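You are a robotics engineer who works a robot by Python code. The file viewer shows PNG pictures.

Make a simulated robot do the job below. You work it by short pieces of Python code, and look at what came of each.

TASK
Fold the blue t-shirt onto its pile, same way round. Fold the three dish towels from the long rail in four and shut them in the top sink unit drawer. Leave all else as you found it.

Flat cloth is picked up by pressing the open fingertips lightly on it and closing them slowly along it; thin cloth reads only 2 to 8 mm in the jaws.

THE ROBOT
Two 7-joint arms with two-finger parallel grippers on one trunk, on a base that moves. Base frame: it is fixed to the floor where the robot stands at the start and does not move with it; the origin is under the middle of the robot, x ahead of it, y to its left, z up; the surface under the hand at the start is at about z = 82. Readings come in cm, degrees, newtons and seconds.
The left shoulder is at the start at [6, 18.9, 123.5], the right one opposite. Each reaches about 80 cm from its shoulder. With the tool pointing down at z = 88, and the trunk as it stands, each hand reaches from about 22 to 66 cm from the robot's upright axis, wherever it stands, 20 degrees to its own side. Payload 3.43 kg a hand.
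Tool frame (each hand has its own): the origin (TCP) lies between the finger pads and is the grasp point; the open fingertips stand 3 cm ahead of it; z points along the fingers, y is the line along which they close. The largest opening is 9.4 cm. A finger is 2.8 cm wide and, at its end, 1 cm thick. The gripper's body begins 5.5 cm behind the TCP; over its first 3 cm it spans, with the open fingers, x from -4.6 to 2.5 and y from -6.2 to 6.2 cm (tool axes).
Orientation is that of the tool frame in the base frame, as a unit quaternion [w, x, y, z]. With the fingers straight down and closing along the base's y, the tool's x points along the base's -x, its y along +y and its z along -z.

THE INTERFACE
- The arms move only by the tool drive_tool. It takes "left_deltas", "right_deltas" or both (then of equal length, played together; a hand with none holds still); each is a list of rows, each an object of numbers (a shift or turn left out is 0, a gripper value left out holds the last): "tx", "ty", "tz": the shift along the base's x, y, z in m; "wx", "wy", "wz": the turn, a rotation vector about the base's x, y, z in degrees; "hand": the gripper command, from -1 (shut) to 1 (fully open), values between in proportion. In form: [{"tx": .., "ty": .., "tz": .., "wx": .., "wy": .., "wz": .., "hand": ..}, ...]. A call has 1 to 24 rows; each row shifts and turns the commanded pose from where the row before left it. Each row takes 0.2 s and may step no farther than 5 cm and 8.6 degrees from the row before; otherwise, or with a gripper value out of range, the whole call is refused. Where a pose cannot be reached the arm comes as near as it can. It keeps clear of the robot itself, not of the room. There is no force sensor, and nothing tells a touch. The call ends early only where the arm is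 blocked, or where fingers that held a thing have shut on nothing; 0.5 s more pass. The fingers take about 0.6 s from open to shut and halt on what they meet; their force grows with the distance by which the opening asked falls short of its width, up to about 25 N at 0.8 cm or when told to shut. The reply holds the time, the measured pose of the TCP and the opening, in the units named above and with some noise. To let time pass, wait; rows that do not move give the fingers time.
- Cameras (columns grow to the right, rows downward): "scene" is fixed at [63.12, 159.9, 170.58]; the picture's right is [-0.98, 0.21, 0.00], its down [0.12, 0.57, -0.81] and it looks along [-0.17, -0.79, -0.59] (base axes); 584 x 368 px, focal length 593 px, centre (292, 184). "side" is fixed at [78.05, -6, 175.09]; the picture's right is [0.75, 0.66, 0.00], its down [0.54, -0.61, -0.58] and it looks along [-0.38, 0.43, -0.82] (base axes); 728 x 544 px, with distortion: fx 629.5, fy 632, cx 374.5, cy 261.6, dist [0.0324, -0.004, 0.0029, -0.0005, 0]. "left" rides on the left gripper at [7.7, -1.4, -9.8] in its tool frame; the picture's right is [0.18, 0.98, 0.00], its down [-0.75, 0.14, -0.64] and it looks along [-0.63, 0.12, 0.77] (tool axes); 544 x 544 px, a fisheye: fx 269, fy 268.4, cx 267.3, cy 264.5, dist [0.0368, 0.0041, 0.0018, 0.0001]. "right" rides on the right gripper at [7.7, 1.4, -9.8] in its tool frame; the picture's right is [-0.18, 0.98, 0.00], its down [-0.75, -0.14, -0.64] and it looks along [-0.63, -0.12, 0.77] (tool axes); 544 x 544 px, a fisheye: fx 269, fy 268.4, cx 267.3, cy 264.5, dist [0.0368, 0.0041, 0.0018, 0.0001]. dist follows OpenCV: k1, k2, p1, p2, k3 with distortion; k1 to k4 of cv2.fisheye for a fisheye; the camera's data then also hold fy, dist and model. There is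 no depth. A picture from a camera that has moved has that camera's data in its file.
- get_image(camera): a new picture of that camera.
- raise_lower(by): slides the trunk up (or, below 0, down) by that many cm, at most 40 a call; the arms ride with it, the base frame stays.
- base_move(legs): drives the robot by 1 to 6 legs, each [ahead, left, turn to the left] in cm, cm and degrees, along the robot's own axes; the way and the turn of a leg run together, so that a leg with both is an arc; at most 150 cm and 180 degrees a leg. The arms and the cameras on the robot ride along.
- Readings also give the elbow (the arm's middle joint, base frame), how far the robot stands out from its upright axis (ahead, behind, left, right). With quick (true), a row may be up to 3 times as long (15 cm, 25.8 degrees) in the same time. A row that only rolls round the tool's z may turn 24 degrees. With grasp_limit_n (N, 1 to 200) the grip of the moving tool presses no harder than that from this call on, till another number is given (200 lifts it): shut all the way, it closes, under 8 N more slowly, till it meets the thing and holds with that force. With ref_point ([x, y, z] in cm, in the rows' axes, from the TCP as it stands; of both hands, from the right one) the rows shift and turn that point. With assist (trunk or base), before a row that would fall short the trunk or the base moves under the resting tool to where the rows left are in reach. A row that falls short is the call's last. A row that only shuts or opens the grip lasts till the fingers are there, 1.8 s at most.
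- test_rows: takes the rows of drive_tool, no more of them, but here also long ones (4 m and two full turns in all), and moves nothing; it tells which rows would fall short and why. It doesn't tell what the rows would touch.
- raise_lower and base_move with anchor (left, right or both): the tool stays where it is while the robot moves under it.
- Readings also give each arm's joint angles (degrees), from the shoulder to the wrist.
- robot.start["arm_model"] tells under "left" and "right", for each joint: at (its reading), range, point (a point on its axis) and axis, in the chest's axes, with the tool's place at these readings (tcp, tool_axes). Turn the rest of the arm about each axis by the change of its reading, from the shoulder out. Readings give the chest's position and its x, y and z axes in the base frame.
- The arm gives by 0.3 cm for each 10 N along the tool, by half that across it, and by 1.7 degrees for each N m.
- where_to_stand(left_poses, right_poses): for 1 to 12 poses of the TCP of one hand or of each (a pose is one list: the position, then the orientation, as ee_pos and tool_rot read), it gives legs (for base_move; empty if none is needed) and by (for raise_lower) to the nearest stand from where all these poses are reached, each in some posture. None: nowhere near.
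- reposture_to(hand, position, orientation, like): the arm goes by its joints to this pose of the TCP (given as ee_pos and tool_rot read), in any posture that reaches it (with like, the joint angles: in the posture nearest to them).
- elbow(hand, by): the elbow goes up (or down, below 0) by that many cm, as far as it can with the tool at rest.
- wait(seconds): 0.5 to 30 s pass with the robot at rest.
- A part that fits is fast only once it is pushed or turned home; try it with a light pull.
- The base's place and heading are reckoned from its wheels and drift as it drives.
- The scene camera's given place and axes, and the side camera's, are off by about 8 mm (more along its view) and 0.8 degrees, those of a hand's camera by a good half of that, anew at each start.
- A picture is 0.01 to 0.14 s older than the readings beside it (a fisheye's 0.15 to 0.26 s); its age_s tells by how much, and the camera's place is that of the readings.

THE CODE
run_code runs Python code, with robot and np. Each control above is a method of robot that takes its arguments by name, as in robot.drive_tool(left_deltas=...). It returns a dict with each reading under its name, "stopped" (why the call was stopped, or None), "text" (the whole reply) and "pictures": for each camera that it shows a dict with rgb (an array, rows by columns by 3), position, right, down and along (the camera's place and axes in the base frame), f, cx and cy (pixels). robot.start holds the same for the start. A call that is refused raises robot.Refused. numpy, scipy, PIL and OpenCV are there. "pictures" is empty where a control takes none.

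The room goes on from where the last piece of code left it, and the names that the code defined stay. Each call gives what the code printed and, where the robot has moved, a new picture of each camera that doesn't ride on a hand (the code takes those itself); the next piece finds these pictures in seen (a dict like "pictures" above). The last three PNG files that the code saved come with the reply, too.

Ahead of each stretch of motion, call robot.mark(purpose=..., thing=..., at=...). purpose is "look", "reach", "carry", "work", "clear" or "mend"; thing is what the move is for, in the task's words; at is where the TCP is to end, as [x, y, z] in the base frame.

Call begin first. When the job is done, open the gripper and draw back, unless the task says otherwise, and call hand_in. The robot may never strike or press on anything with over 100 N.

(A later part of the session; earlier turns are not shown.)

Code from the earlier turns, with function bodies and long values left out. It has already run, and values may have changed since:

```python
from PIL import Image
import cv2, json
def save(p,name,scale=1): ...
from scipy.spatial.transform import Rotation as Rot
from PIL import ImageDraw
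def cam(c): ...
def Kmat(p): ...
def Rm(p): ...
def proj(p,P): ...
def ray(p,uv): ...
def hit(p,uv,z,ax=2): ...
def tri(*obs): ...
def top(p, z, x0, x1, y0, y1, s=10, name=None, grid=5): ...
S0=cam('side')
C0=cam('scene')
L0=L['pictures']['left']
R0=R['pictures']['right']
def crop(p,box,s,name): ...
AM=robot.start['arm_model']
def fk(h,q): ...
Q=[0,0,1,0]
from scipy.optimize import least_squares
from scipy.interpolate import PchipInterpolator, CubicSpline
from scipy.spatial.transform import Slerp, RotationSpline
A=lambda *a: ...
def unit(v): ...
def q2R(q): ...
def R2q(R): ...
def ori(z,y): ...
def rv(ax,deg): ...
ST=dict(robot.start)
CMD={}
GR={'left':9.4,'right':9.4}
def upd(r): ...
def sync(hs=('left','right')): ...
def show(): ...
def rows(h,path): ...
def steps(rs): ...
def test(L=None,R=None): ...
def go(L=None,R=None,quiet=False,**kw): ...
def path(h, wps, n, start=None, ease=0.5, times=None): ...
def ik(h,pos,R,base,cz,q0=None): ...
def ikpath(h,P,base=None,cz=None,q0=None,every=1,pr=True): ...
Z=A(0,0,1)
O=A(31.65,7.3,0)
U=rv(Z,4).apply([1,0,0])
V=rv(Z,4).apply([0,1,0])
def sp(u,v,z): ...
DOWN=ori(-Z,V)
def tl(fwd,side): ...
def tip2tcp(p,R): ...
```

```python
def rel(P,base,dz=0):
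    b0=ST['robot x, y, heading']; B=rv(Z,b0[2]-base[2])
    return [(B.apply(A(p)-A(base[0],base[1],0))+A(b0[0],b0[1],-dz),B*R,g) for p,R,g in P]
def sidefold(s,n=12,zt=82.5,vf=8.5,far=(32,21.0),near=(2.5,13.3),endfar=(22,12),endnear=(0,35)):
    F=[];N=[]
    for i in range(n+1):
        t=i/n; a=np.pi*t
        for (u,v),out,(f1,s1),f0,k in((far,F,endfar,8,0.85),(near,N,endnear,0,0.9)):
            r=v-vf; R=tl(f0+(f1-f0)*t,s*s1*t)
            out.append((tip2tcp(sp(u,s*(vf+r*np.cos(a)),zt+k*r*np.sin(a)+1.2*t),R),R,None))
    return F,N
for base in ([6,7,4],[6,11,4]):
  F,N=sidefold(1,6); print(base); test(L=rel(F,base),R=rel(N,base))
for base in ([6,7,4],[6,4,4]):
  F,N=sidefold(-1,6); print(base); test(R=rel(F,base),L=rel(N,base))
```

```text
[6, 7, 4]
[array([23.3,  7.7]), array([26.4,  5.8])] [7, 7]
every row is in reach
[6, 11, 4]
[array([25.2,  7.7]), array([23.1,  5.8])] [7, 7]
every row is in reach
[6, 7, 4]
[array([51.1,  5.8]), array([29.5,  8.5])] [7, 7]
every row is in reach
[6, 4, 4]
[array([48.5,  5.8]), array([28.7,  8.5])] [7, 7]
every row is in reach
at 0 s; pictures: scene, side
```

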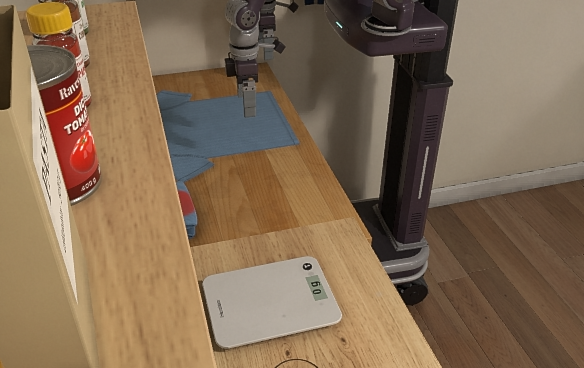

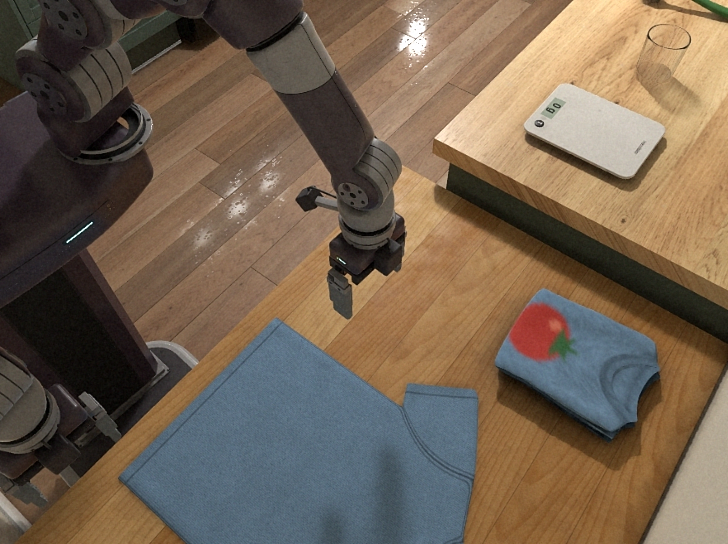

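```python
L1pre=tip2tcp(sp(32,22.8,87),tl(6,0))
robot.mark(purpose='reach',thing='blue t-shirt',at=L1pre.tolist())
upd(robot.base_move(legs=[[6,7.5,3.9]])); sync(); show()
L1=cam('left'); R1=cam('right')
PL=path('left',[(L1pre,tl(6,0),5.0)],11)
PR=path('right',[(sp(2.6,8,94),tl(0,0),None),(sp(2.6,15.2,90),tl(0,0),4.6)],11)
test(PL,PR)
go(PL,PR)
L2=cam('left'); R2=cam('right')
save(L2,'L.png',1.6); save(R2,'R.png',1.6)
```

```text
left [ 49.11  40.86 102.73] err [0. 0. 0.] 0.0° z [ 0.01  0.   -1.  ] y [-0.06  1.    0.  ] w 9.38 q [15.9, 34.7, 14.8, 97.9, 0.0, 32.1, -16.1]
right [39.15 -1.26 97.52] err [0. 0. 0.] 0.0° z [-0.01 -0.   -1.  ] y [-0.07  1.   -0.  ] w 9.38 q [-16.1, 22.9, 31.6, 118.5, 0.1, 7.4, 15.9]
base [5.74, 7.58, 3.8] chest z 123.48 t 1.8 stopped None
[array([2.7, 0.8]), array([3.5, 0.1])] [11, 11]
every row is in reach
left [61.6  32.21 90.06] err [-0.07 -0.04  0.08] 0.2° z [ 0.11  0.01 -0.99] y [-0.07  1.    0.  ] w 4.9 q [2.0, 64.9, 11.4, 68.4, 0.3, 29.0, -2.3]
right [33.16 22.6  90.1 ] err [-0.02 -0.04  0.1 ] 0.4° z [-0.01  0.   -1.  ] y [-0.07  1.    0.  ] w 4.56 q [-54.9, 47.1, 26.0, 90.3, 0.9, 16.6, 54.1]
base [5.74, 7.57, 3.8] chest z 123.48 t 5.3 stopped None
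at 5 s; pictures: scene, side, L.png, R.png
```

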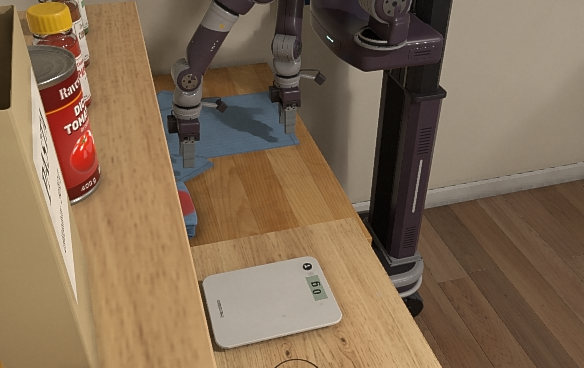

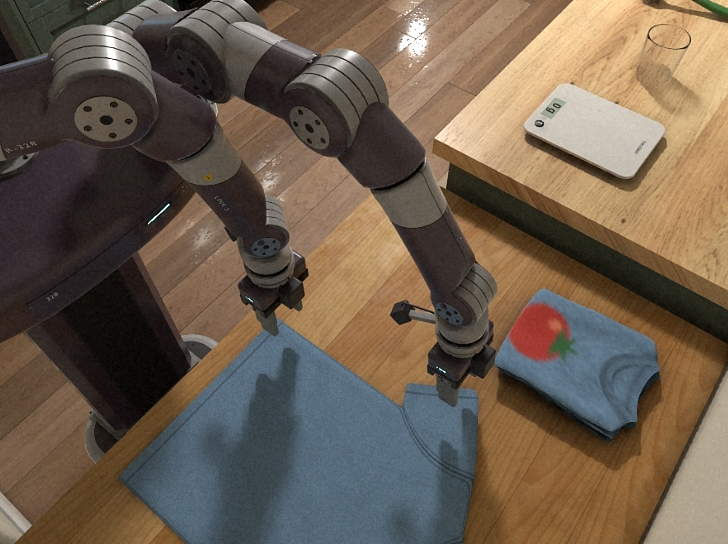

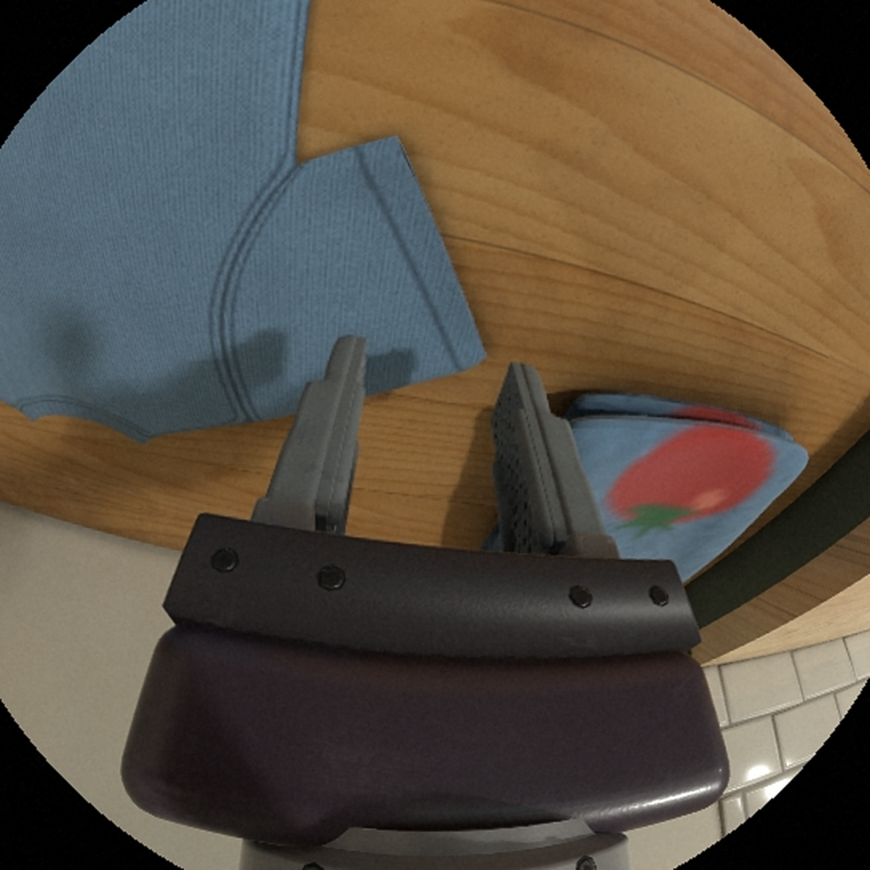

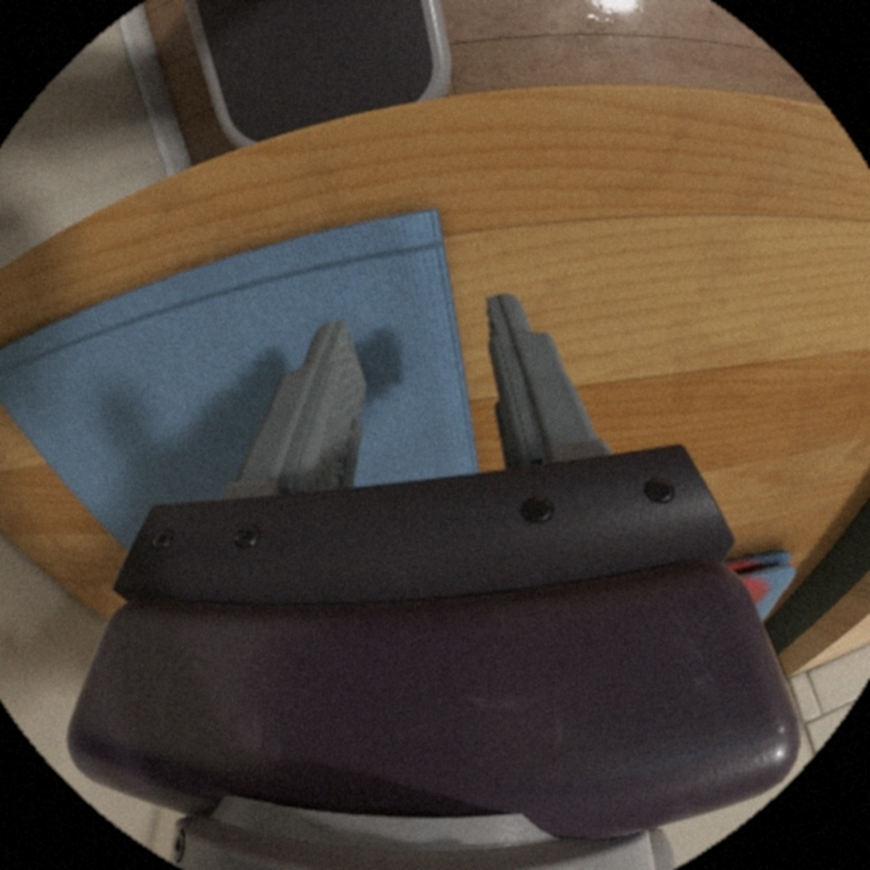

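```python
def planez(p1,p2,box,zs=np.arange(80,85.01,0.1),s=8):
    res=[]
    for z in zs:
        a=np.array(top(p1,z,*box,s,grid=0).convert('L'),np.float32); b=np.array(top(p2,z,*box,s,grid=0).convert('L'),np.float32)
        a=cv2.GaussianBlur(a,(0,0),1)-cv2.GaussianBlur(a,(0,0),5); b=cv2.GaussianBlur(b,(0,0),1)-cv2.GaussianBlur(b,(0,0),5)
        res.append(np.corrcoef(a.ravel(),b.ravel())[0,1])
    i=np.argmax(res); return round(zs[i],2),round(res[i],2)
print(tri((L0,(449/1.6,438/1.6)),(L2,(487/1.6,357/1.6))),tri((L0,(397/1.6,351/1.6)),(L2,(398/1.6,136/1.6))),tri((L0,(352/1.6,358/1.6)),(L2,(299/1.6,162/1.6))))
print(tri((L0,(372/1.6,4/1.6)),(R2,(438/1.6,210/1.6))))
print(planez(L1,L2,(52,62,30,42)),planez(R1,R2,(29,36,16,28)))
def fingers(p,h,name,w=None,s=1.6,pose=None):
    P,R=(A(ST[h+'_ee_pos']),q2R(ST[h+'_tool_rot'])) if pose is None else pose
    w=ST[h+'_gripper_width'] if w is None else w
    I=Image.fromarray(p['rgb']); I=I.resize((int(I.width*s),int(I.height*s)),Image.LANCZOS); D=ImageDraw.Draw(I)
    for sg in(-1,1):
        c=[P+R.apply([x,sg*(w/2+y),3]) for x,y in((1.4,0),(1.4,1),(-1.4,1),(-1.4,0),(1.4,0))]
        D.line([tuple((u+0.5)*s) for u in proj(p,c)],fill=(255,0,0))
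    return I
fingers(L2,'left','',s=4).crop((700,700,1500,1200)).save('a.png'); fingers(R2,'right','',s=4).crop((700,600,1500,1100)).save('b.png')
I=Image.new('RGB',(1200,700)); I.paste(top(L2,82.5,48,83,8,38,20),(0,0)); I.paste(top(R2,82.5,22,57,5,35,20),(600,0)); I.save('c.png')
```

```text
(array([64.74, 35.71, 82.21]), [0.01, 0.01]) (array([55.75, 29.45, 82.88]), [0.06, 0.06]) (array([57.6 , 25.88, 81.99]), [0.05, 0.05])
(array([30.2 , 23.44, 77.  ]), [0.11, 0.11])
(np.float64(81.4), np.float64(0.62)) (np.float64(81.5), np.float64(0.16))
at 5 s; pictures: a.png, b.png, c.png
```

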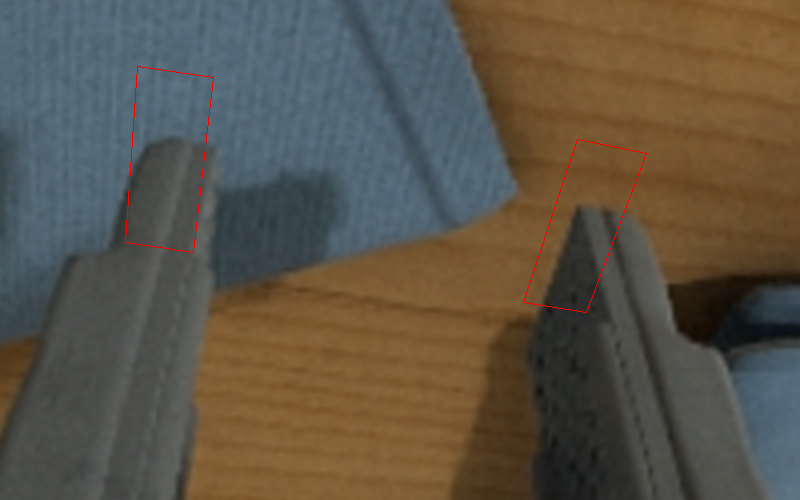

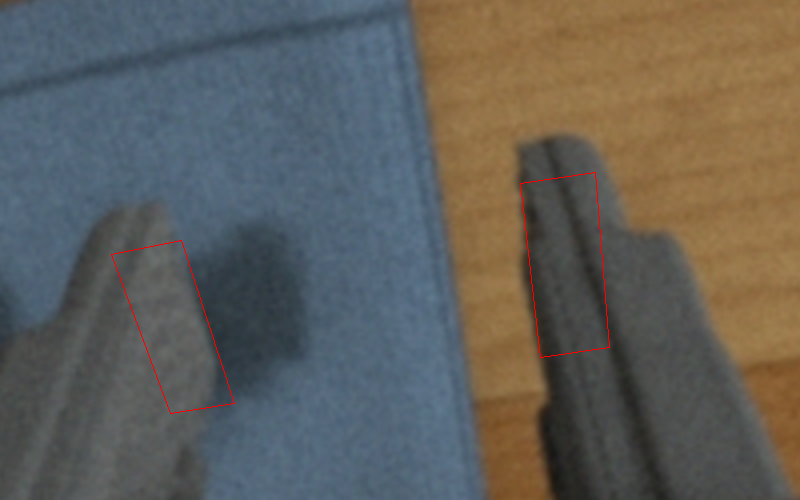

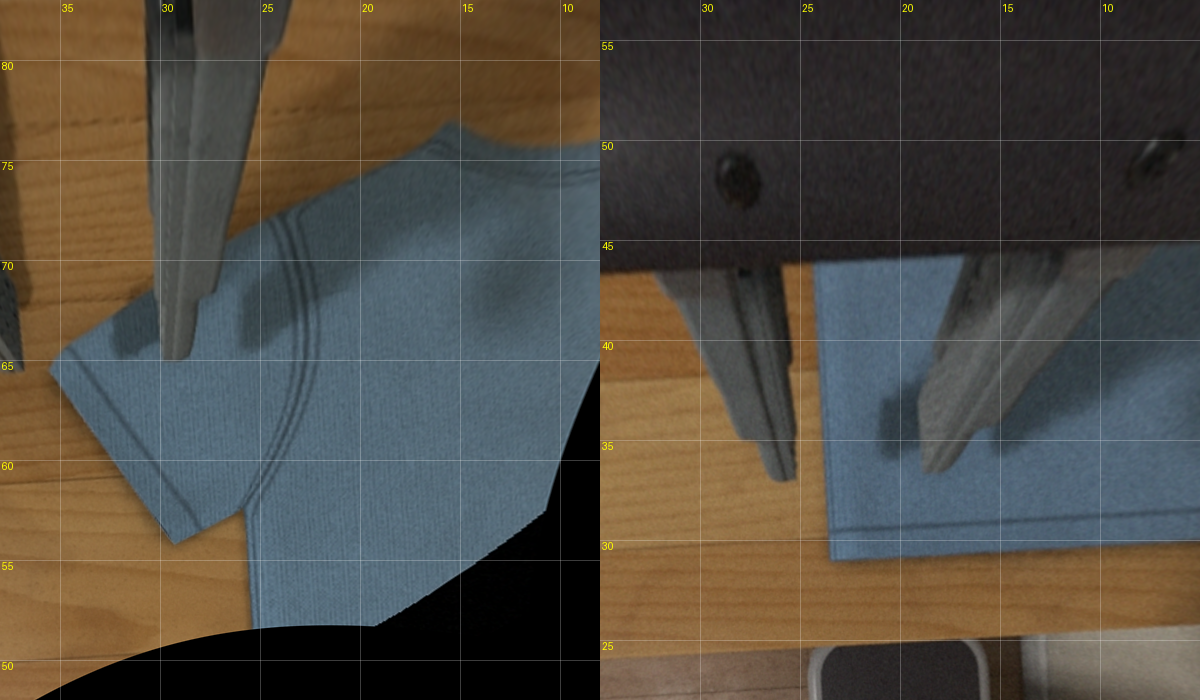

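```python
MOUNT={'left':dict(position=A(7.7,-1.4,-9.8),right=A(0.18,0.98,0),down=A(-0.75,0.14,-0.64),along=A(-0.63,0.12,0.77)),
       'right':dict(position=A(7.7,1.4,-9.8),right=A(-0.18,0.98,0),down=A(-0.75,-0.14,-0.64),along=A(-0.63,-0.12,0.77))}
for h in MOUNT:
    M=Rm(MOUNT[h]); u,s,vt=np.linalg.svd(M); M=u@vt
    MOUNT[h]=dict(L0,position=MOUNT[h]['position'],right=M[0],down=M[1],along=M[2])
def adj(p,o):
    M=Rm(p); M2=Rot.from_rotvec(np.radians(o[3:])).as_matrix()@M
    return dict(p,position=A(p['position'])+o[:3]@M,right=M2[0],down=M2[1],along=M2[2])
f16=lambda u,v:((u+.5)/1.6-.5,(v+.5)/1.6-.5)
fo=[('left',4.9,-1,1,(227.75,211.5)),('left',4.9,1,1,(319.25,226.25)),('left',4.9,1,-1,(307,260.75)),
('left',9.38,-1,1,(188.1,205.2)),('left',9.38,-1,-1,(187.5,246)),('left',9.38,1,1,(355.8,233.2)),('left',9.38,1,-1,(340.4,268.1)),
('right',4.56,-1,1,(215,200.25)),('right',4.56,-1,-1,(228.25,240.75)),('right',4.56,1,1,(303.75,185.75)),
('right',9.38,-1,1,(175.8,208.8)),('right',9.38,-1,-1,(190.2,247.8)),('right',9.38,1,1,(349.2,180.2)),('right',9.38,1,-1,(350.2,222.8))]
so={'left':[(225,559),(331,577),(581,596),(658,595)],'right':[(161,538),(248,536),(538,510),(659,491)]}
wo=[[('side',S0,(277,319)),('left',L0,f16(372,4)),('scene',C0,(298.5,143.5)),('right',R2,f16(438,210))],
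[('side',S0,(120,479)),('right',R0,f16(455,224)),('scene',C0,(271,91))],
[('side',S0,(479,390)),('left',L0,(280.3,275)),('left',L2,f16(487,357)),('right',R0,f16(843,470))],
[('side',S0,(408,384)),('left',L0,(248.2,219.2)),('left',L2,f16(398,136)),('scene',C0,(213.5,164.5)),('right',R0,f16(836,427))],
[('side',S0,(402,405)),('left',L0,(220,225)),('left',L2,f16(299,162))],
[('left',L0,f16(12,330)),('scene',C0,(191.5,94.5))],
[('left',L0,f16(10,397)),('scene',C0,(162,91))]]
X0=[A(31,23.9),A(32.3,-9.3),A(64,35.6),A(55.5,29.4),A(56.6,25.9),A(58.2,-11),A(67.7,-16.3)]
names=['left','right','side','scene']
def res(x):
    o={n:x[6*i:6*i+6] for i,n in enumerate(names)}; a,sx,y1,y2,sz,zt=x[24:30]; X=x[30:].reshape(-1,2); r=[]
    for h,w,sg,sxn,uv in fo: r+=list((proj(adj(MOUNT[h],o[h]),[sxn*a,sg*w/2,3])-uv)/1.5)
    for h in so:
        for y,uv in zip((-y2,-y1,y1,y2),so[h]): r+=list((proj(adj(MOUNT[h],o[h]),[sx,y,sz])-f16(*uv))/1.5)
    for Xi,ob in zip(X,wo):
        for n,p,uv in ob: r+=list((proj(adj(p,o[n]),[*Xi,zt])-uv)/(3.5 if n in('left','right') else 1))
    for n in names: r+=list(o[n]/(A(.4,.4,.5,.5,.5,.5) if n in('left','right') else A(.7,.7,1.2,.7,.7,.7)))
    r+=[(a-1.3)/.2,(zt-82.4)/.6,(sx-2)/2,(sz+5)/2]
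    return np.array(r)
s=least_squares(res,np.r_[np.zeros(24),1.3,2,2,4.5,-5,82.4,np.ravel(X0)])
x=s.x; OFF={n:x[6*i:6*i+6] for i,n in enumerate(names)}
print(OFF,x[24:30],x[30:].reshape(-1,2),s.cost); print(s.fun.round(1))
```

```text
{'left': array([-0.11, -0.71, -0.21, -0.18,  0.34, -0.06]), 'right': array([ 0.2 ,  0.5 ,  0.61, -0.  , -0.18,  0.17]), 'side': array([ 0.2 ,  0.23, -0.49,  0.25, -0.32, -0.85]), 'scene': array([ 0.25,  0.19, -0.61,  0.26, -0.38,  0.05])} [ 1.31  2.4   2.07  3.77 -6.22 81.91] [[ 30.41  23.71]
 [ 32.23  -9.47]
 [ 64.14  35.4 ]
 [ 55.08  28.97]
 [ 56.63  25.57]
 [ 57.55 -12.02]
 [ 66.67 -16.62]] 18.31356140686731
[ 0.9  0.3 -0.6  0.1 -0.7  1.3 -0.3  0.8 -0.1 -0.2 -0.3 -0.  -0.2 -0.3  0.8 -0.2  0.5 -0.4 -0.3 -0.3 -0.7 -0.1  0.1 -0.8  0.3 -0.6  0.1 -0.1 -0.1  0.1 -0.1
 -0.1  0.  -0.4  0.6 -0.3  0.7  1.  -0.4  0.6 -0.4 -0.2 -0.1 -0.5 -0.8 -0.4 -0.1 -0.6  0.8  0.3  0.4  2.1  0.1 -0.4 -0.8  0.4 -0.2 -0.3 -0.4  0.1  0.4 -0.1
  0.4  0.4 -0.3  1.4  0.4  0.1 -0.2 -0.6  0.  -0.7 -0.2  0.   0.   0.6  0.6  0.7  0.2 -0.4  0.3 -1.1 -0.2 -0.2 -0.1  0.2  0.4 -0.7 -0.2 -0.1 -0.3 -1.8 -0.4
 -0.4  0.7 -0.1  0.5  1.2  1.2 -0.  -0.4  0.3  0.3  0.3 -0.4  0.4 -0.5 -1.2  0.4  0.3 -0.5  0.4 -0.5  0.1  0.1 -0.8  0.2 -0.6]
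at 5 s; pictures: none, as the robot has not moved
```

```python
def cam(c): return adj(robot.get_image(camera=c)['pictures'][c],OFF[c])
S0,C0,L0,L1,L2,R0,R1,R2=adj(S0,OFF['side']),adj(C0,OFF['scene']),*[adj(p,OFF['left']) for p in(L0,L1,L2)],*[adj(p,OFF['right']) for p in(R0,R1,R2)]
O=A(31.3,7.2,0); U=rv(Z,3.3).apply([1,0,0]); V=rv(Z,3.3).apply([0,1,0]); DOWN=ori(-Z,V)
def uvz(p): p=A(p)-O; return np.stack([p@U,p@V,p@Z],-1)
print(uvz(np.c_[x[30:].reshape(-1,2),np.zeros(7)]))
print(planez(L1,L2,(52,62,30,42)),planez(L0,L2,(48,55,28,42)))
gl=tip2tcp(sp(31.8,22.6,82.0),tl(4,0)); gr=tip2tcp(sp(2.4,15.0,81.9),tl(0,0))
robot.mark(purpose='reach',thing='blue t-shirt',at=gl.tolist())
PL=path('left',[(gl,tl(4,0),None)],7,ease=0.9); PR=path('right',[(gr,tl(0,0),None)],7,ease=0.9)
test(PL,PR); go(PL,PR)
def both(name='h.png',box=(122,110,422,340),s=2.4):
    l=cam('left'); r=cam('right')
    ims=[Image.fromarray(p['rgb']).crop(box).resize((int((box[2]-box[0])*s),int((box[3]-box[1])*s)),Image.LANCZOS) for p in(l,r)]
    I=Image.new('RGB',(ims[0].width*2,ims[0].height)); I.paste(ims[0],(0,0)); I.paste(ims[1],(ims[0].width,0)); I.save(name); return l,r
L3,R3=both()
```

```text
[[  0.06  16.53   0.  ]
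 [ -0.03 -16.7    0.  ]
 [ 34.41  26.26   0.  ]
 [ 24.99  20.37   0.  ]
 [ 26.35  16.88   0.  ]
 [ 25.1  -20.7    0.  ]
 [ 33.94 -25.81   0.  ]]
(np.float64(80.6), np.float64(0.49)) (np.float64(81.6), np.float64(0.39))
[array([1.3, 0.6]), array([1.4, 0.2])] [7, 7]
every row is in reach
left [61.57 31.57 85.59] err [ 0.03 -0.01  0.6 ] 0.1° z [ 0.07  0.   -1.  ] y [-0.06  1.    0.  ] w 4.86 q [1.2, 73.9, 9.9, 60.7, 0.2, 31.4, -2.2]
right [32.76 22.28 85.02] err [-0.07 -0.03  0.12] 0.4° z [ 0.   -0.01 -1.  ] y [-0.06  1.   -0.01] w 4.56 q [-55.3, 55.1, 27.4, 85.0, -1.0, 12.7, 56.8]
base [5.73, 7.58, 3.8] chest z 123.48 t 7.0 stopped None
at 7 s; pictures: scene, side, h.png
```

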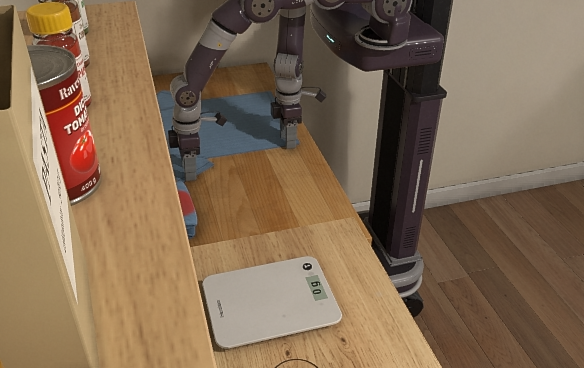

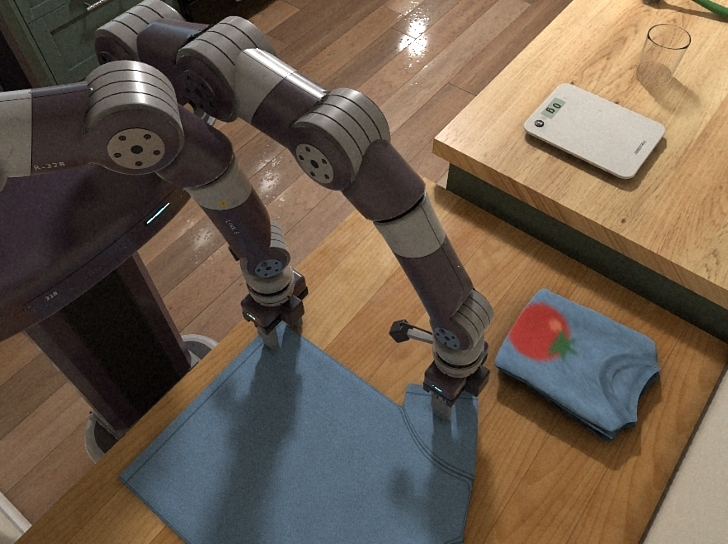

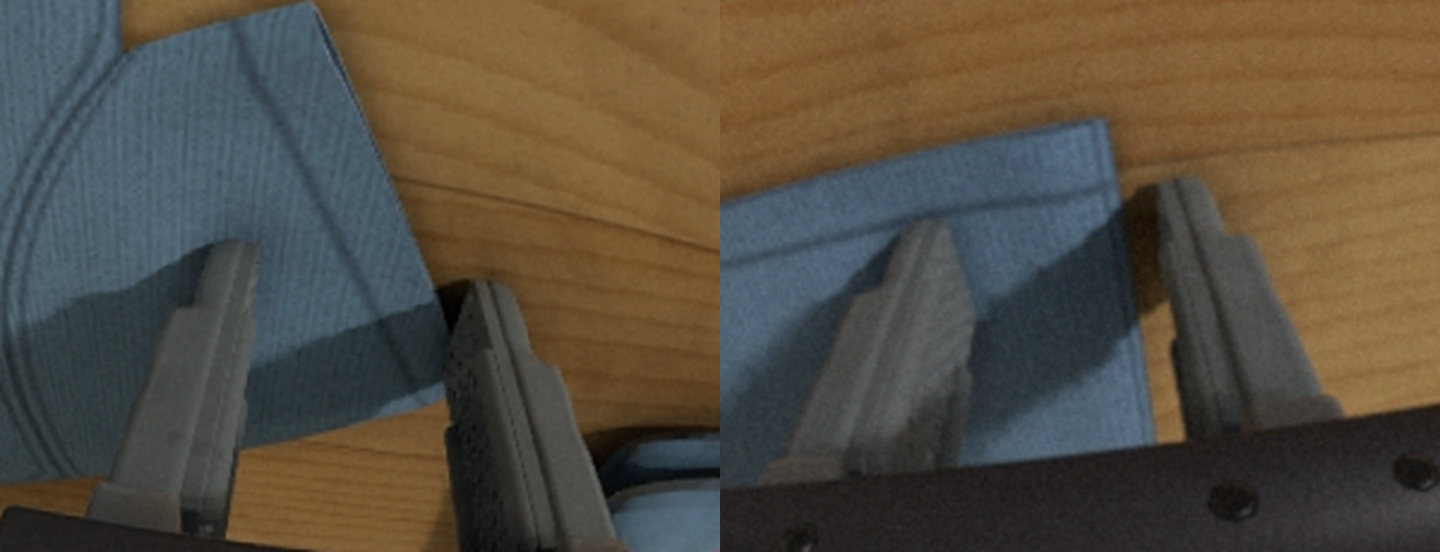

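```python
def pinch(h,dirv,z=None,n=7,frac=0.85):
    p,R=CMD[h]; w0=GR[h]; out=[]
    ws=list(np.linspace(w0,1.3,n+1)[1:])+[0,0,0]
    for i,w in enumerate(ws):
        q=p+unit(dirv)*frac*(w0-max(w,0.6))/2
        if z is not None: q[2]=z
        out.append((q,R,w))
    return out
robot.mark(purpose='work',thing='blue t-shirt',at=(CMD['left'][0]-1.8*V).tolist())
go(pinch('left',-V,85.3),pinch('right',-V,84.72))
L3,R3=both()
```

```text
left [61.64 29.75 85.62] err [-0.01  0.04  0.32] 0.4° z [ 0.07  0.   -1.  ] y [-0.06  1.   -0.  ] w 0.41 q [-0.8, 73.2, 10.5, 61.4, 0.2, 30.6, 0.0]
right [32.88 20.6  84.99] err [-0.05 -0.02  0.27] 0.2° z [ 0. -0. -1.] y [-0.06  1.   -0.  ] w 0.44 q [-53.8, 53.4, 29.0, 87.6, -1.0, 9.9, 55.6]
base [5.74, 7.57, 3.8] chest z 123.48 t 9.1 stopped None
at 9 s; pictures: scene, side, h.png
```

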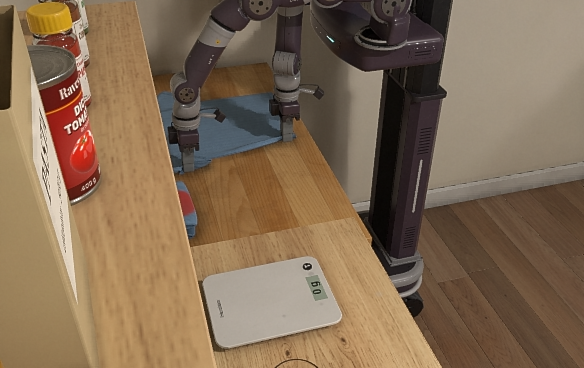

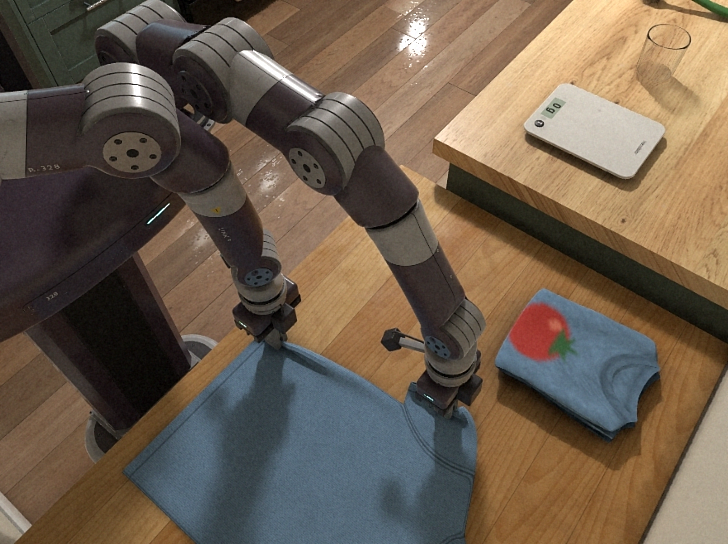

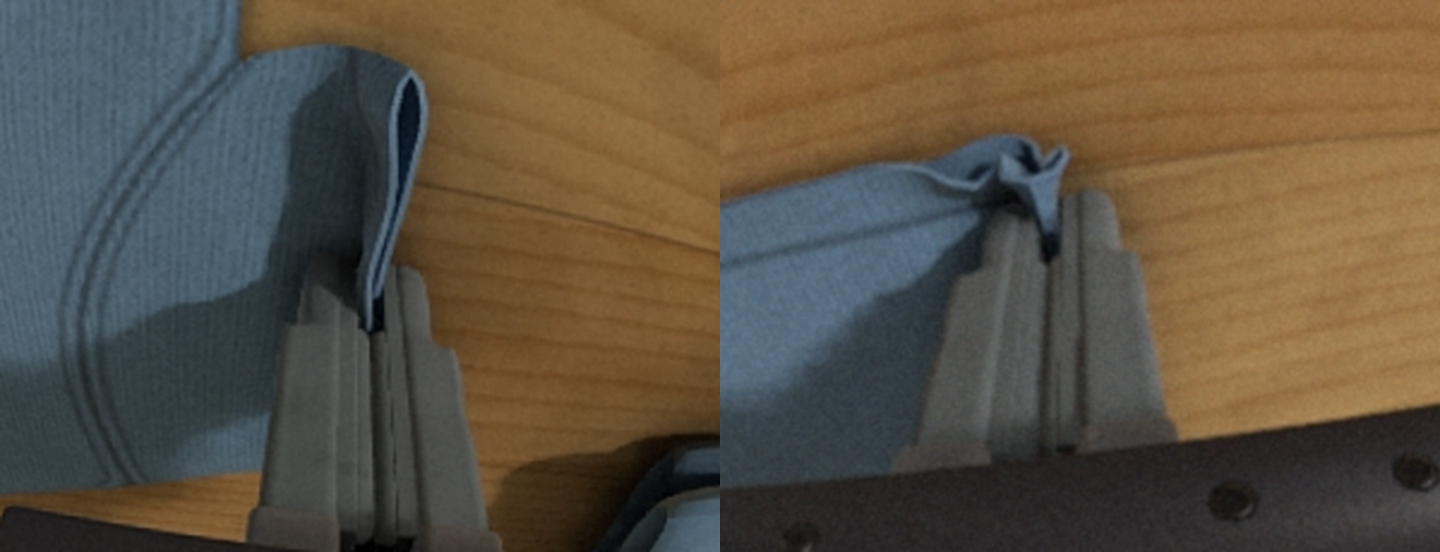

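```python
S1=cam('side')
print(uvz(hit(S1,[(124,472),(120,479)],82)))
def tip(h): return CMD[h][0]+3*CMD[h][1].as_matrix()[:,2]
print(uvz(tip('left')),uvz(tip('right')))
def arc(h,vf,s,z0,zend,f0,f1,s1,n=18,k=0.85,ease=0.7,du=0):
    u,v,_=uvz(tip(h)); r=v-vf; out=[]
    for i in range(1,n+1):
        t=i/n; t=t-ease*np.sin(2*np.pi*t)/(2*np.pi); a=np.pi*t
        R=tl(f0+(f1-f0)*t,s*s1*t)
        out.append((tip2tcp(sp(u+du*t,vf+r*np.cos(a),z0+k*abs(r)*np.sin(a)+(zend-z0)*t),R),R,None))
    return out
PL=arc('left',8.3,1,82.6,84.0,4,22,15,k=0.8); PR=arc('right',8.7,1,82.1,83.8,0,0,40,k=0.85)
test(PL,PR)
robot.mark(purpose='work',thing='blue t-shirt',at=PL[-1][0].tolist())
go(PL,PR)
L3,R3=both(box=(50,30,490,370),s=1.7)
```

```text
[[ -0.28 -15.75  82.  ]
 [  0.04 -16.74  82.  ]]
[31.8  20.73 82.31] [ 2.4  13.3  81.72]
[array([3.7, 2.2]), array([1.5, 3.7])] [18, 18]
every row is in reach
left [62.2   4.09 86.74] err [-0.   -0.03  0.05] 0.3° z [ 0.36  0.26 -0.89] y [-0.05  0.96  0.26] w 0.41 q [-36.4, 83.4, 0.1, 55.3, -42.1, 38.5, 65.7]
right [33.51  9.52 86.13] err [-0.06  0.01  0.03] 0.3° z [-0.04  0.64 -0.76] y [-0.05  0.76  0.64] w 0.37 q [-14.9, 21.4, 89.5, 70.2, 106.8, 40.4, -91.9]
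base [5.74, 7.57, 3.8] chest z 123.06 t 13.8 stopped None
at 14 s; pictures: scene, side, h.png
```

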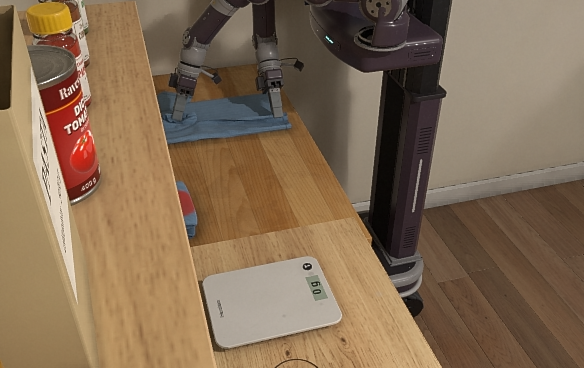

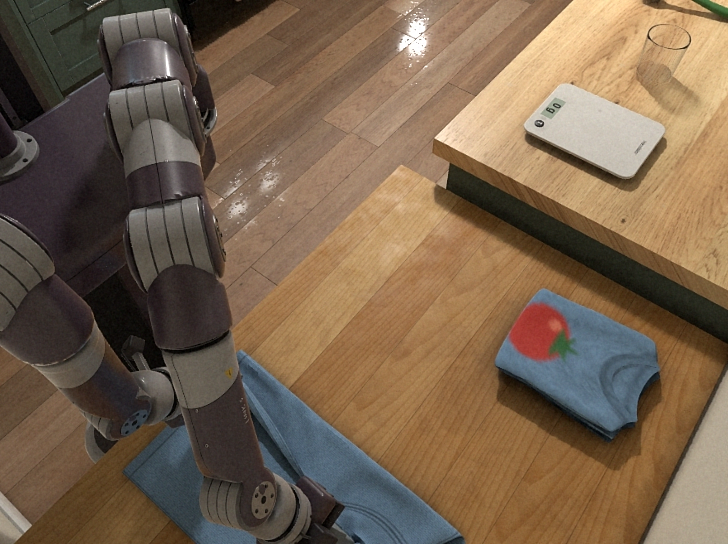

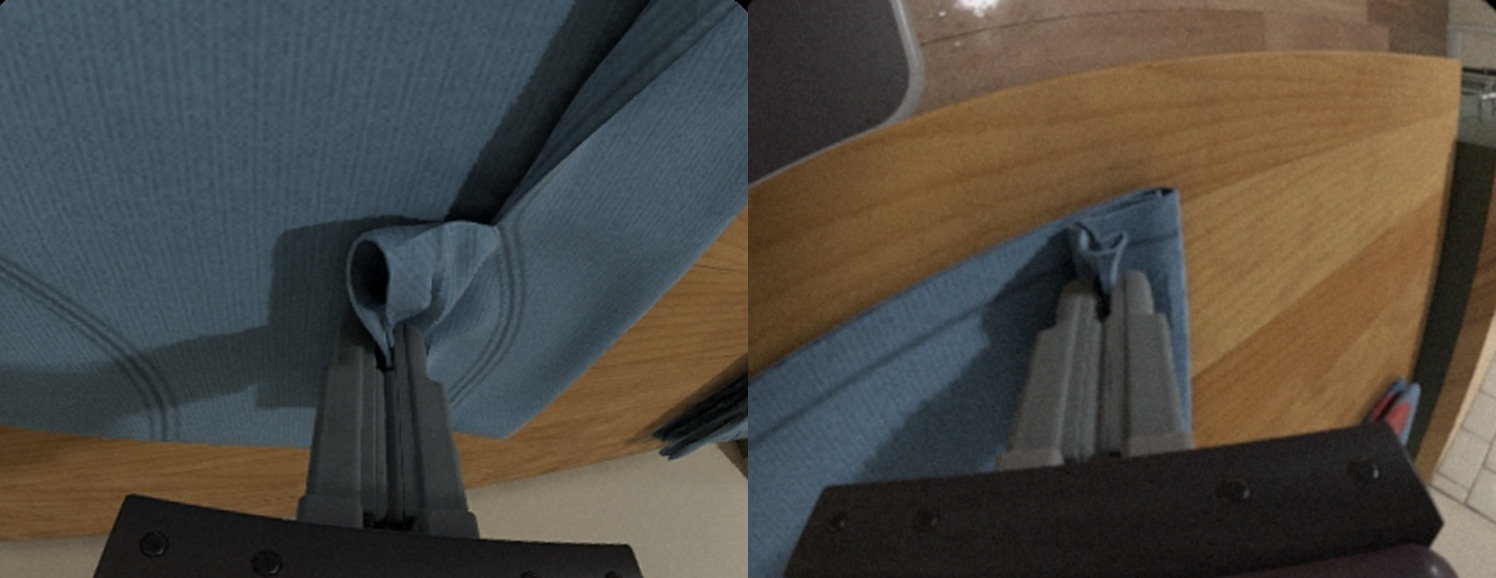

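```python
def topuv(p,z,u0,u1,v0,v1,s=12,grid=5):
    us=u1-np.arange(int((u1-u0)*s))/s; vs=v1-np.arange(int((v1-v0)*s))/s
    X,Y=np.meshgrid(us,vs,indexing='ij')
    uv=proj(p,O+X[...,None]*U+Y[...,None]*V+z*Z).astype(np.float32)
    I=Image.fromarray(cv2.remap(p['rgb'],uv[...,0],uv[...,1],cv2.INTER_CUBIC)); D=ImageDraw.Draw(I,'RGBA')
    for x in np.arange(np.ceil(u0/grid)*grid,u1,grid):
        D.line([(0,(u1-x)*s),(I.width,(u1-x)*s)],fill=(255,255,255,60)); D.text((2,(u1-x)*s),f'{x:.0f}',fill=(255,255,0,255))
    for y in np.arange(np.ceil(v0/grid)*grid,v1,grid):
        D.line([((v1-y)*s,0),((v1-y)*s,I.height)],fill=(255,255,255,60)); D.text(((v1-y)*s+2,2),f'{y:.0f}',fill=(255,255,0,255))
    return I
def hcat(ims,name):
    I=Image.new('RGB',(sum(i.width for i in ims),max(i.height for i in ims))); x=0
    for i in ims: I.paste(i,(x,0)); x+=i.width
    I.save(name)
S2=cam('side'); C2=cam('scene')
hcat([topuv(p,82.6,-6,50,-28,16,12) for p in (S2,L3,C2)],'a.png')
```

```text
at 14 s; pictures: a.png
```

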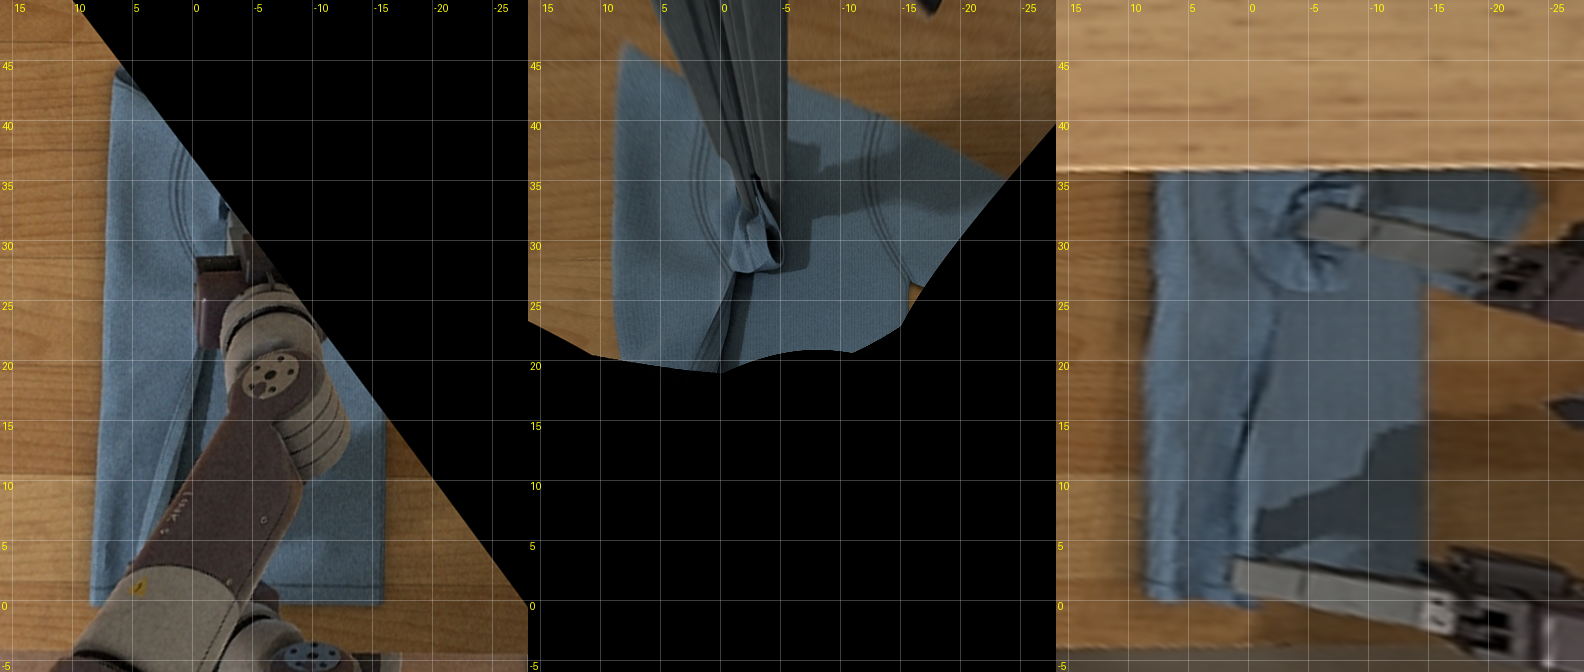

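```python
def T(u,v,z,R,g=None): return (tip2tcp(sp(u,v,z),R),R,g)
def hold(h,g,n=1): return [(CMD[h][0],CMD[h][1],g)]*n
PL=hold('left',2.6,2)+path('left',[T(31.8,-7.5,86.3,tl(22,15),3.2),T(29,-7,92,tl(16,8),4)],7,start=(*CMD['left'],2.6),ease=0.3)
PR=hold('right',2.6,2)+path('right',[T(2.4,1.2,86,tl(0,40),3.2),T(4,-5,91,tl(0,22),4)],7,start=(*CMD['right'],2.6),ease=0.3)
PL+=path('left',[T(18,-2,94,tl(8,0),4.4),T(6,-7,92,tl(0,0),4.4),T(2.3,-14.0,86,tl(0,0),4.4)],15,start=PL[-1],ease=0.3)
PR+=path('right',[T(12,-17,93,tl(2,5),4.9),T(26,-21.5,91,tl(4,0),4.9),T(31.6,-21.7,86.3,tl(4,0),4.9)],15,start=PR[-1],ease=0.3)
test(PL,PR)
```

```text
[array([3.4, 2.8]), array([3.3, 4.5])] [24, 24]
every row is in reach
at 14 s; pictures: scene, side
```

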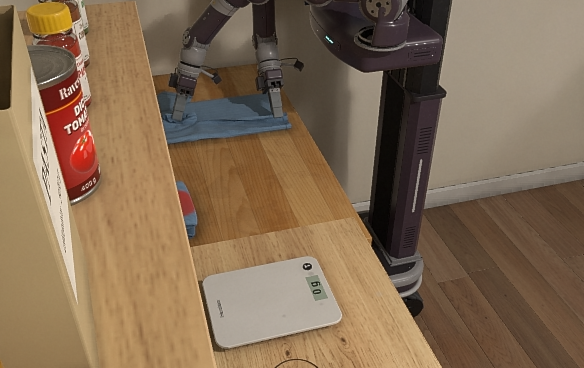

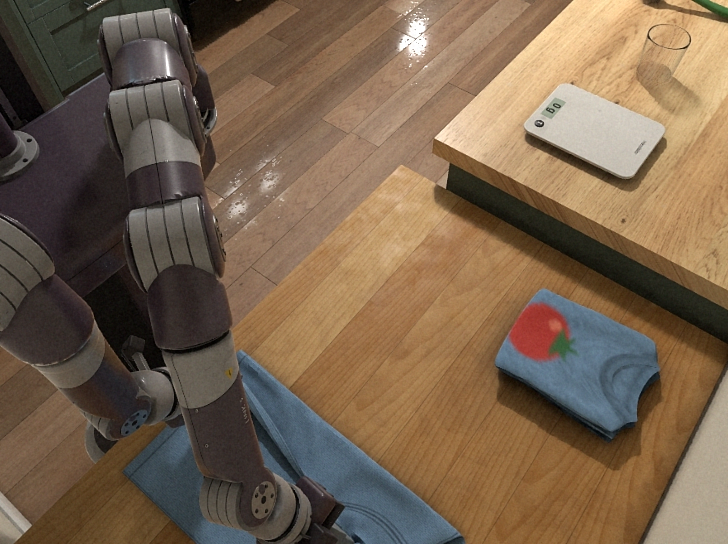

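```python
robot.mark(purpose='reach',thing='blue t-shirt',at=PR[-1][0].tolist())
go(PL,PR)
L4,R4=both(box=(50,30,490,370),s=1.7); S2=cam('side')
hcat([topuv(p,82.2,-6,50,-28,16,12) for p in (S2,L4,R4)],'a.png')
```

```text
left [34.3  -6.67 89.05] err [-0.1  -0.03  0.05] 0.3° z [ 0.  0. -1.] y [-0.06  1.    0.  ] w 4.32 q [-58.6, 54.4, 17.1, 89.8, -0.7, 18.7, 58.8]
right [ 63.86 -12.63  89.29] err [-0.03  0.03 -0.  ] 0.4° z [ 0.06  0.01 -1.  ] y [-0.06  1.    0.  ] w 4.9 q [6.1, 73.9, -5.9, 77.6, 0.9, 30.6, -6.2]
base [5.74, 7.57, 3.8] chest z 123.11 t 19.8 stopped None
at 20 s; pictures: scene, side, h.png, a.png
```

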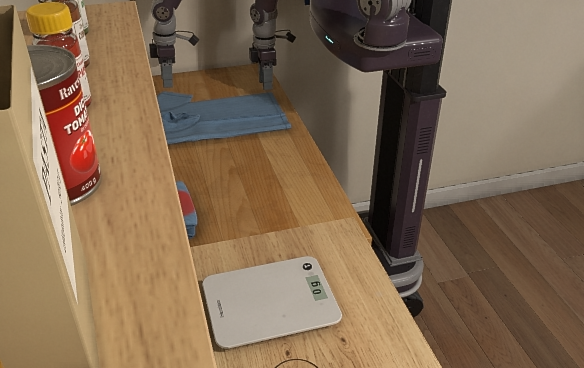

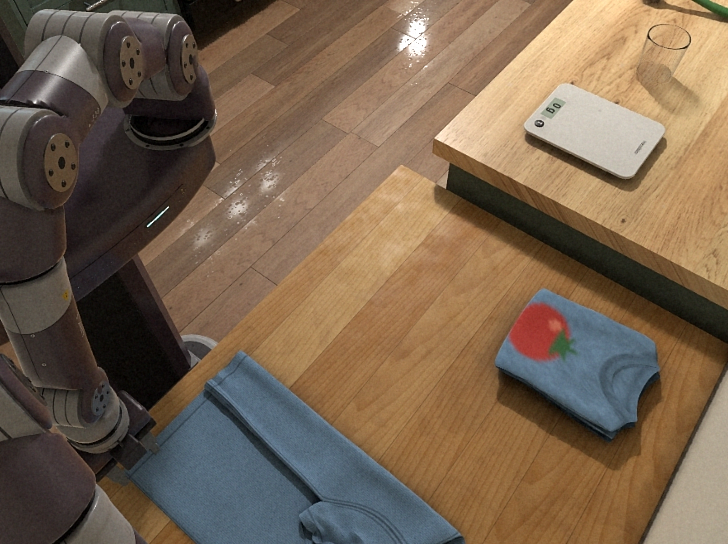

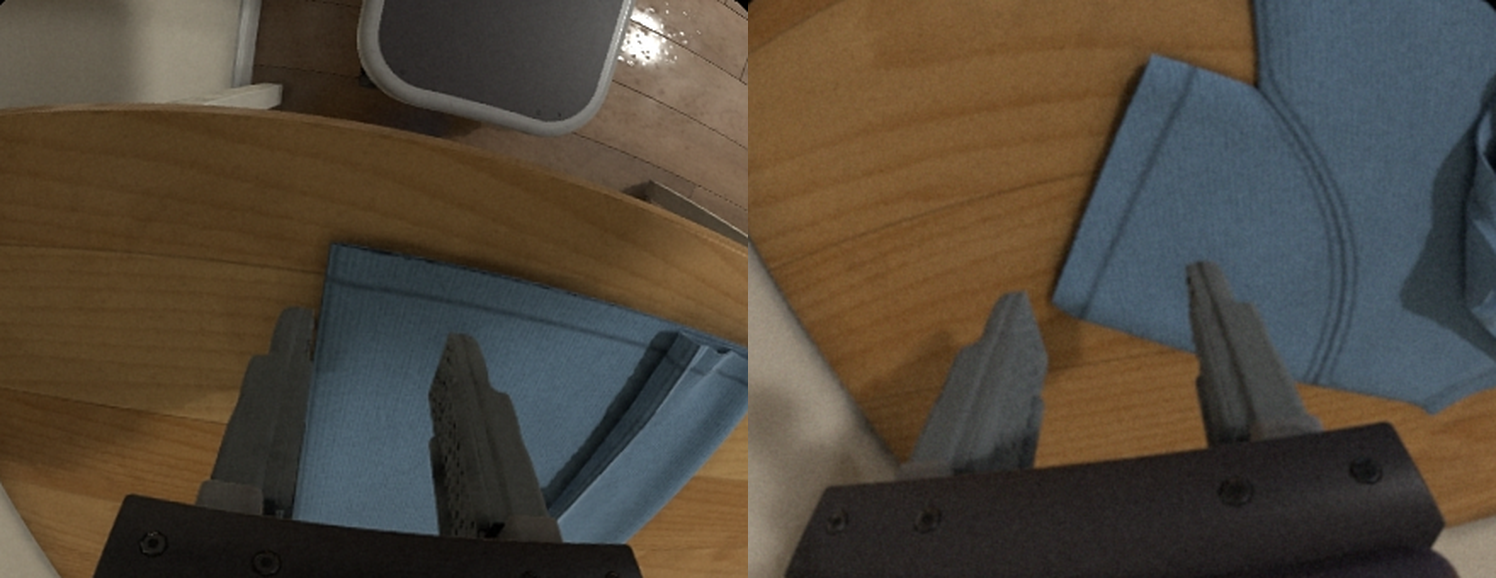

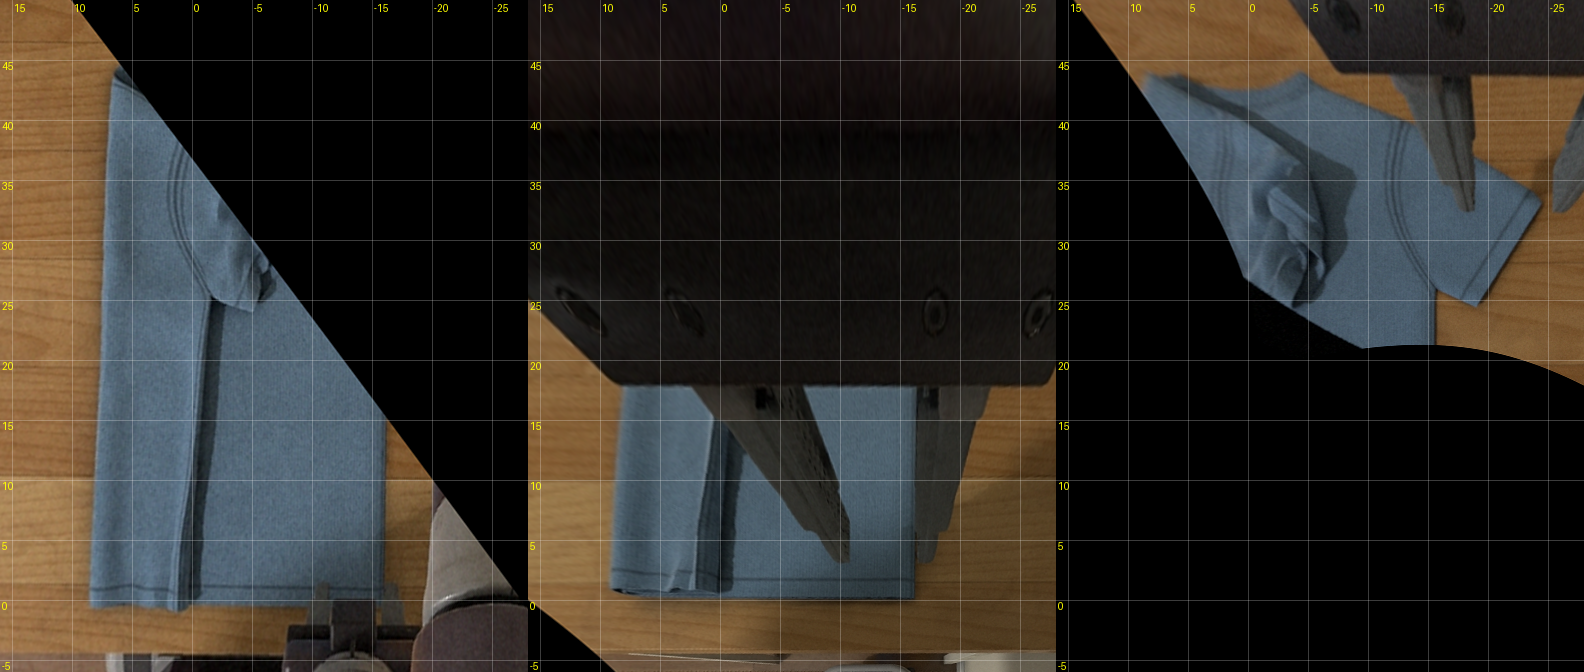

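```python
crop(L4,(330,40,544,240),5,'a.png'); crop(R0,(380,30,544,130),6,'b.png')
print(ray(L4,(432,136)),L4['position'],ray(R0,f16(702,108)),R0['position'])
print(tri((L4,(432,136)),(R0,f16(702,108))))
for z in (0,20,40,60,75): print(z,hit(L4,[(432,136),(490,160)],z).round(1).tolist(),hit(R0,[f16(702,108),f16(790,117)],z).round(1).tolist())
save(R3,'c.png',1.8)
```

```text
[[ 0.01  0.56 -0.83]] [26.2  -8.92 98.49] [[ 0.    0.53 -0.85]] [ 26.09  -9.63 107.13]
(array([ 26.72,  65.29, -11.66]), [0.33, 0.33])
0 [[27.0, 57.4, 0.0], [23.6, 92.1, 0.0]] [[26.4, 58.0, 0.0], [26.3, 87.2, 0.0]]
20 [[26.8, 43.9, 20.0], [24.1, 71.5, 20.0]] [[26.3, 45.4, 20.0], [26.3, 69.1, 20.0]]
40 [[26.6, 30.5, 40.0], [24.6, 51.0, 40.0]] [[26.3, 32.7, 40.0], [26.3, 51.0, 40.0]]
60 [[26.5, 17.0, 60.0], [25.2, 30.5, 60.0]] [[26.2, 20.1, 60.0], [26.2, 33.0, 60.0]]
75 [[26.4, 6.9, 75.0], [25.6, 15.2, 75.0]] [[26.2, 10.6, 75.0], [26.2, 19.4, 75.0]]
at 20 s; pictures: a.png, b.png, c.png
```

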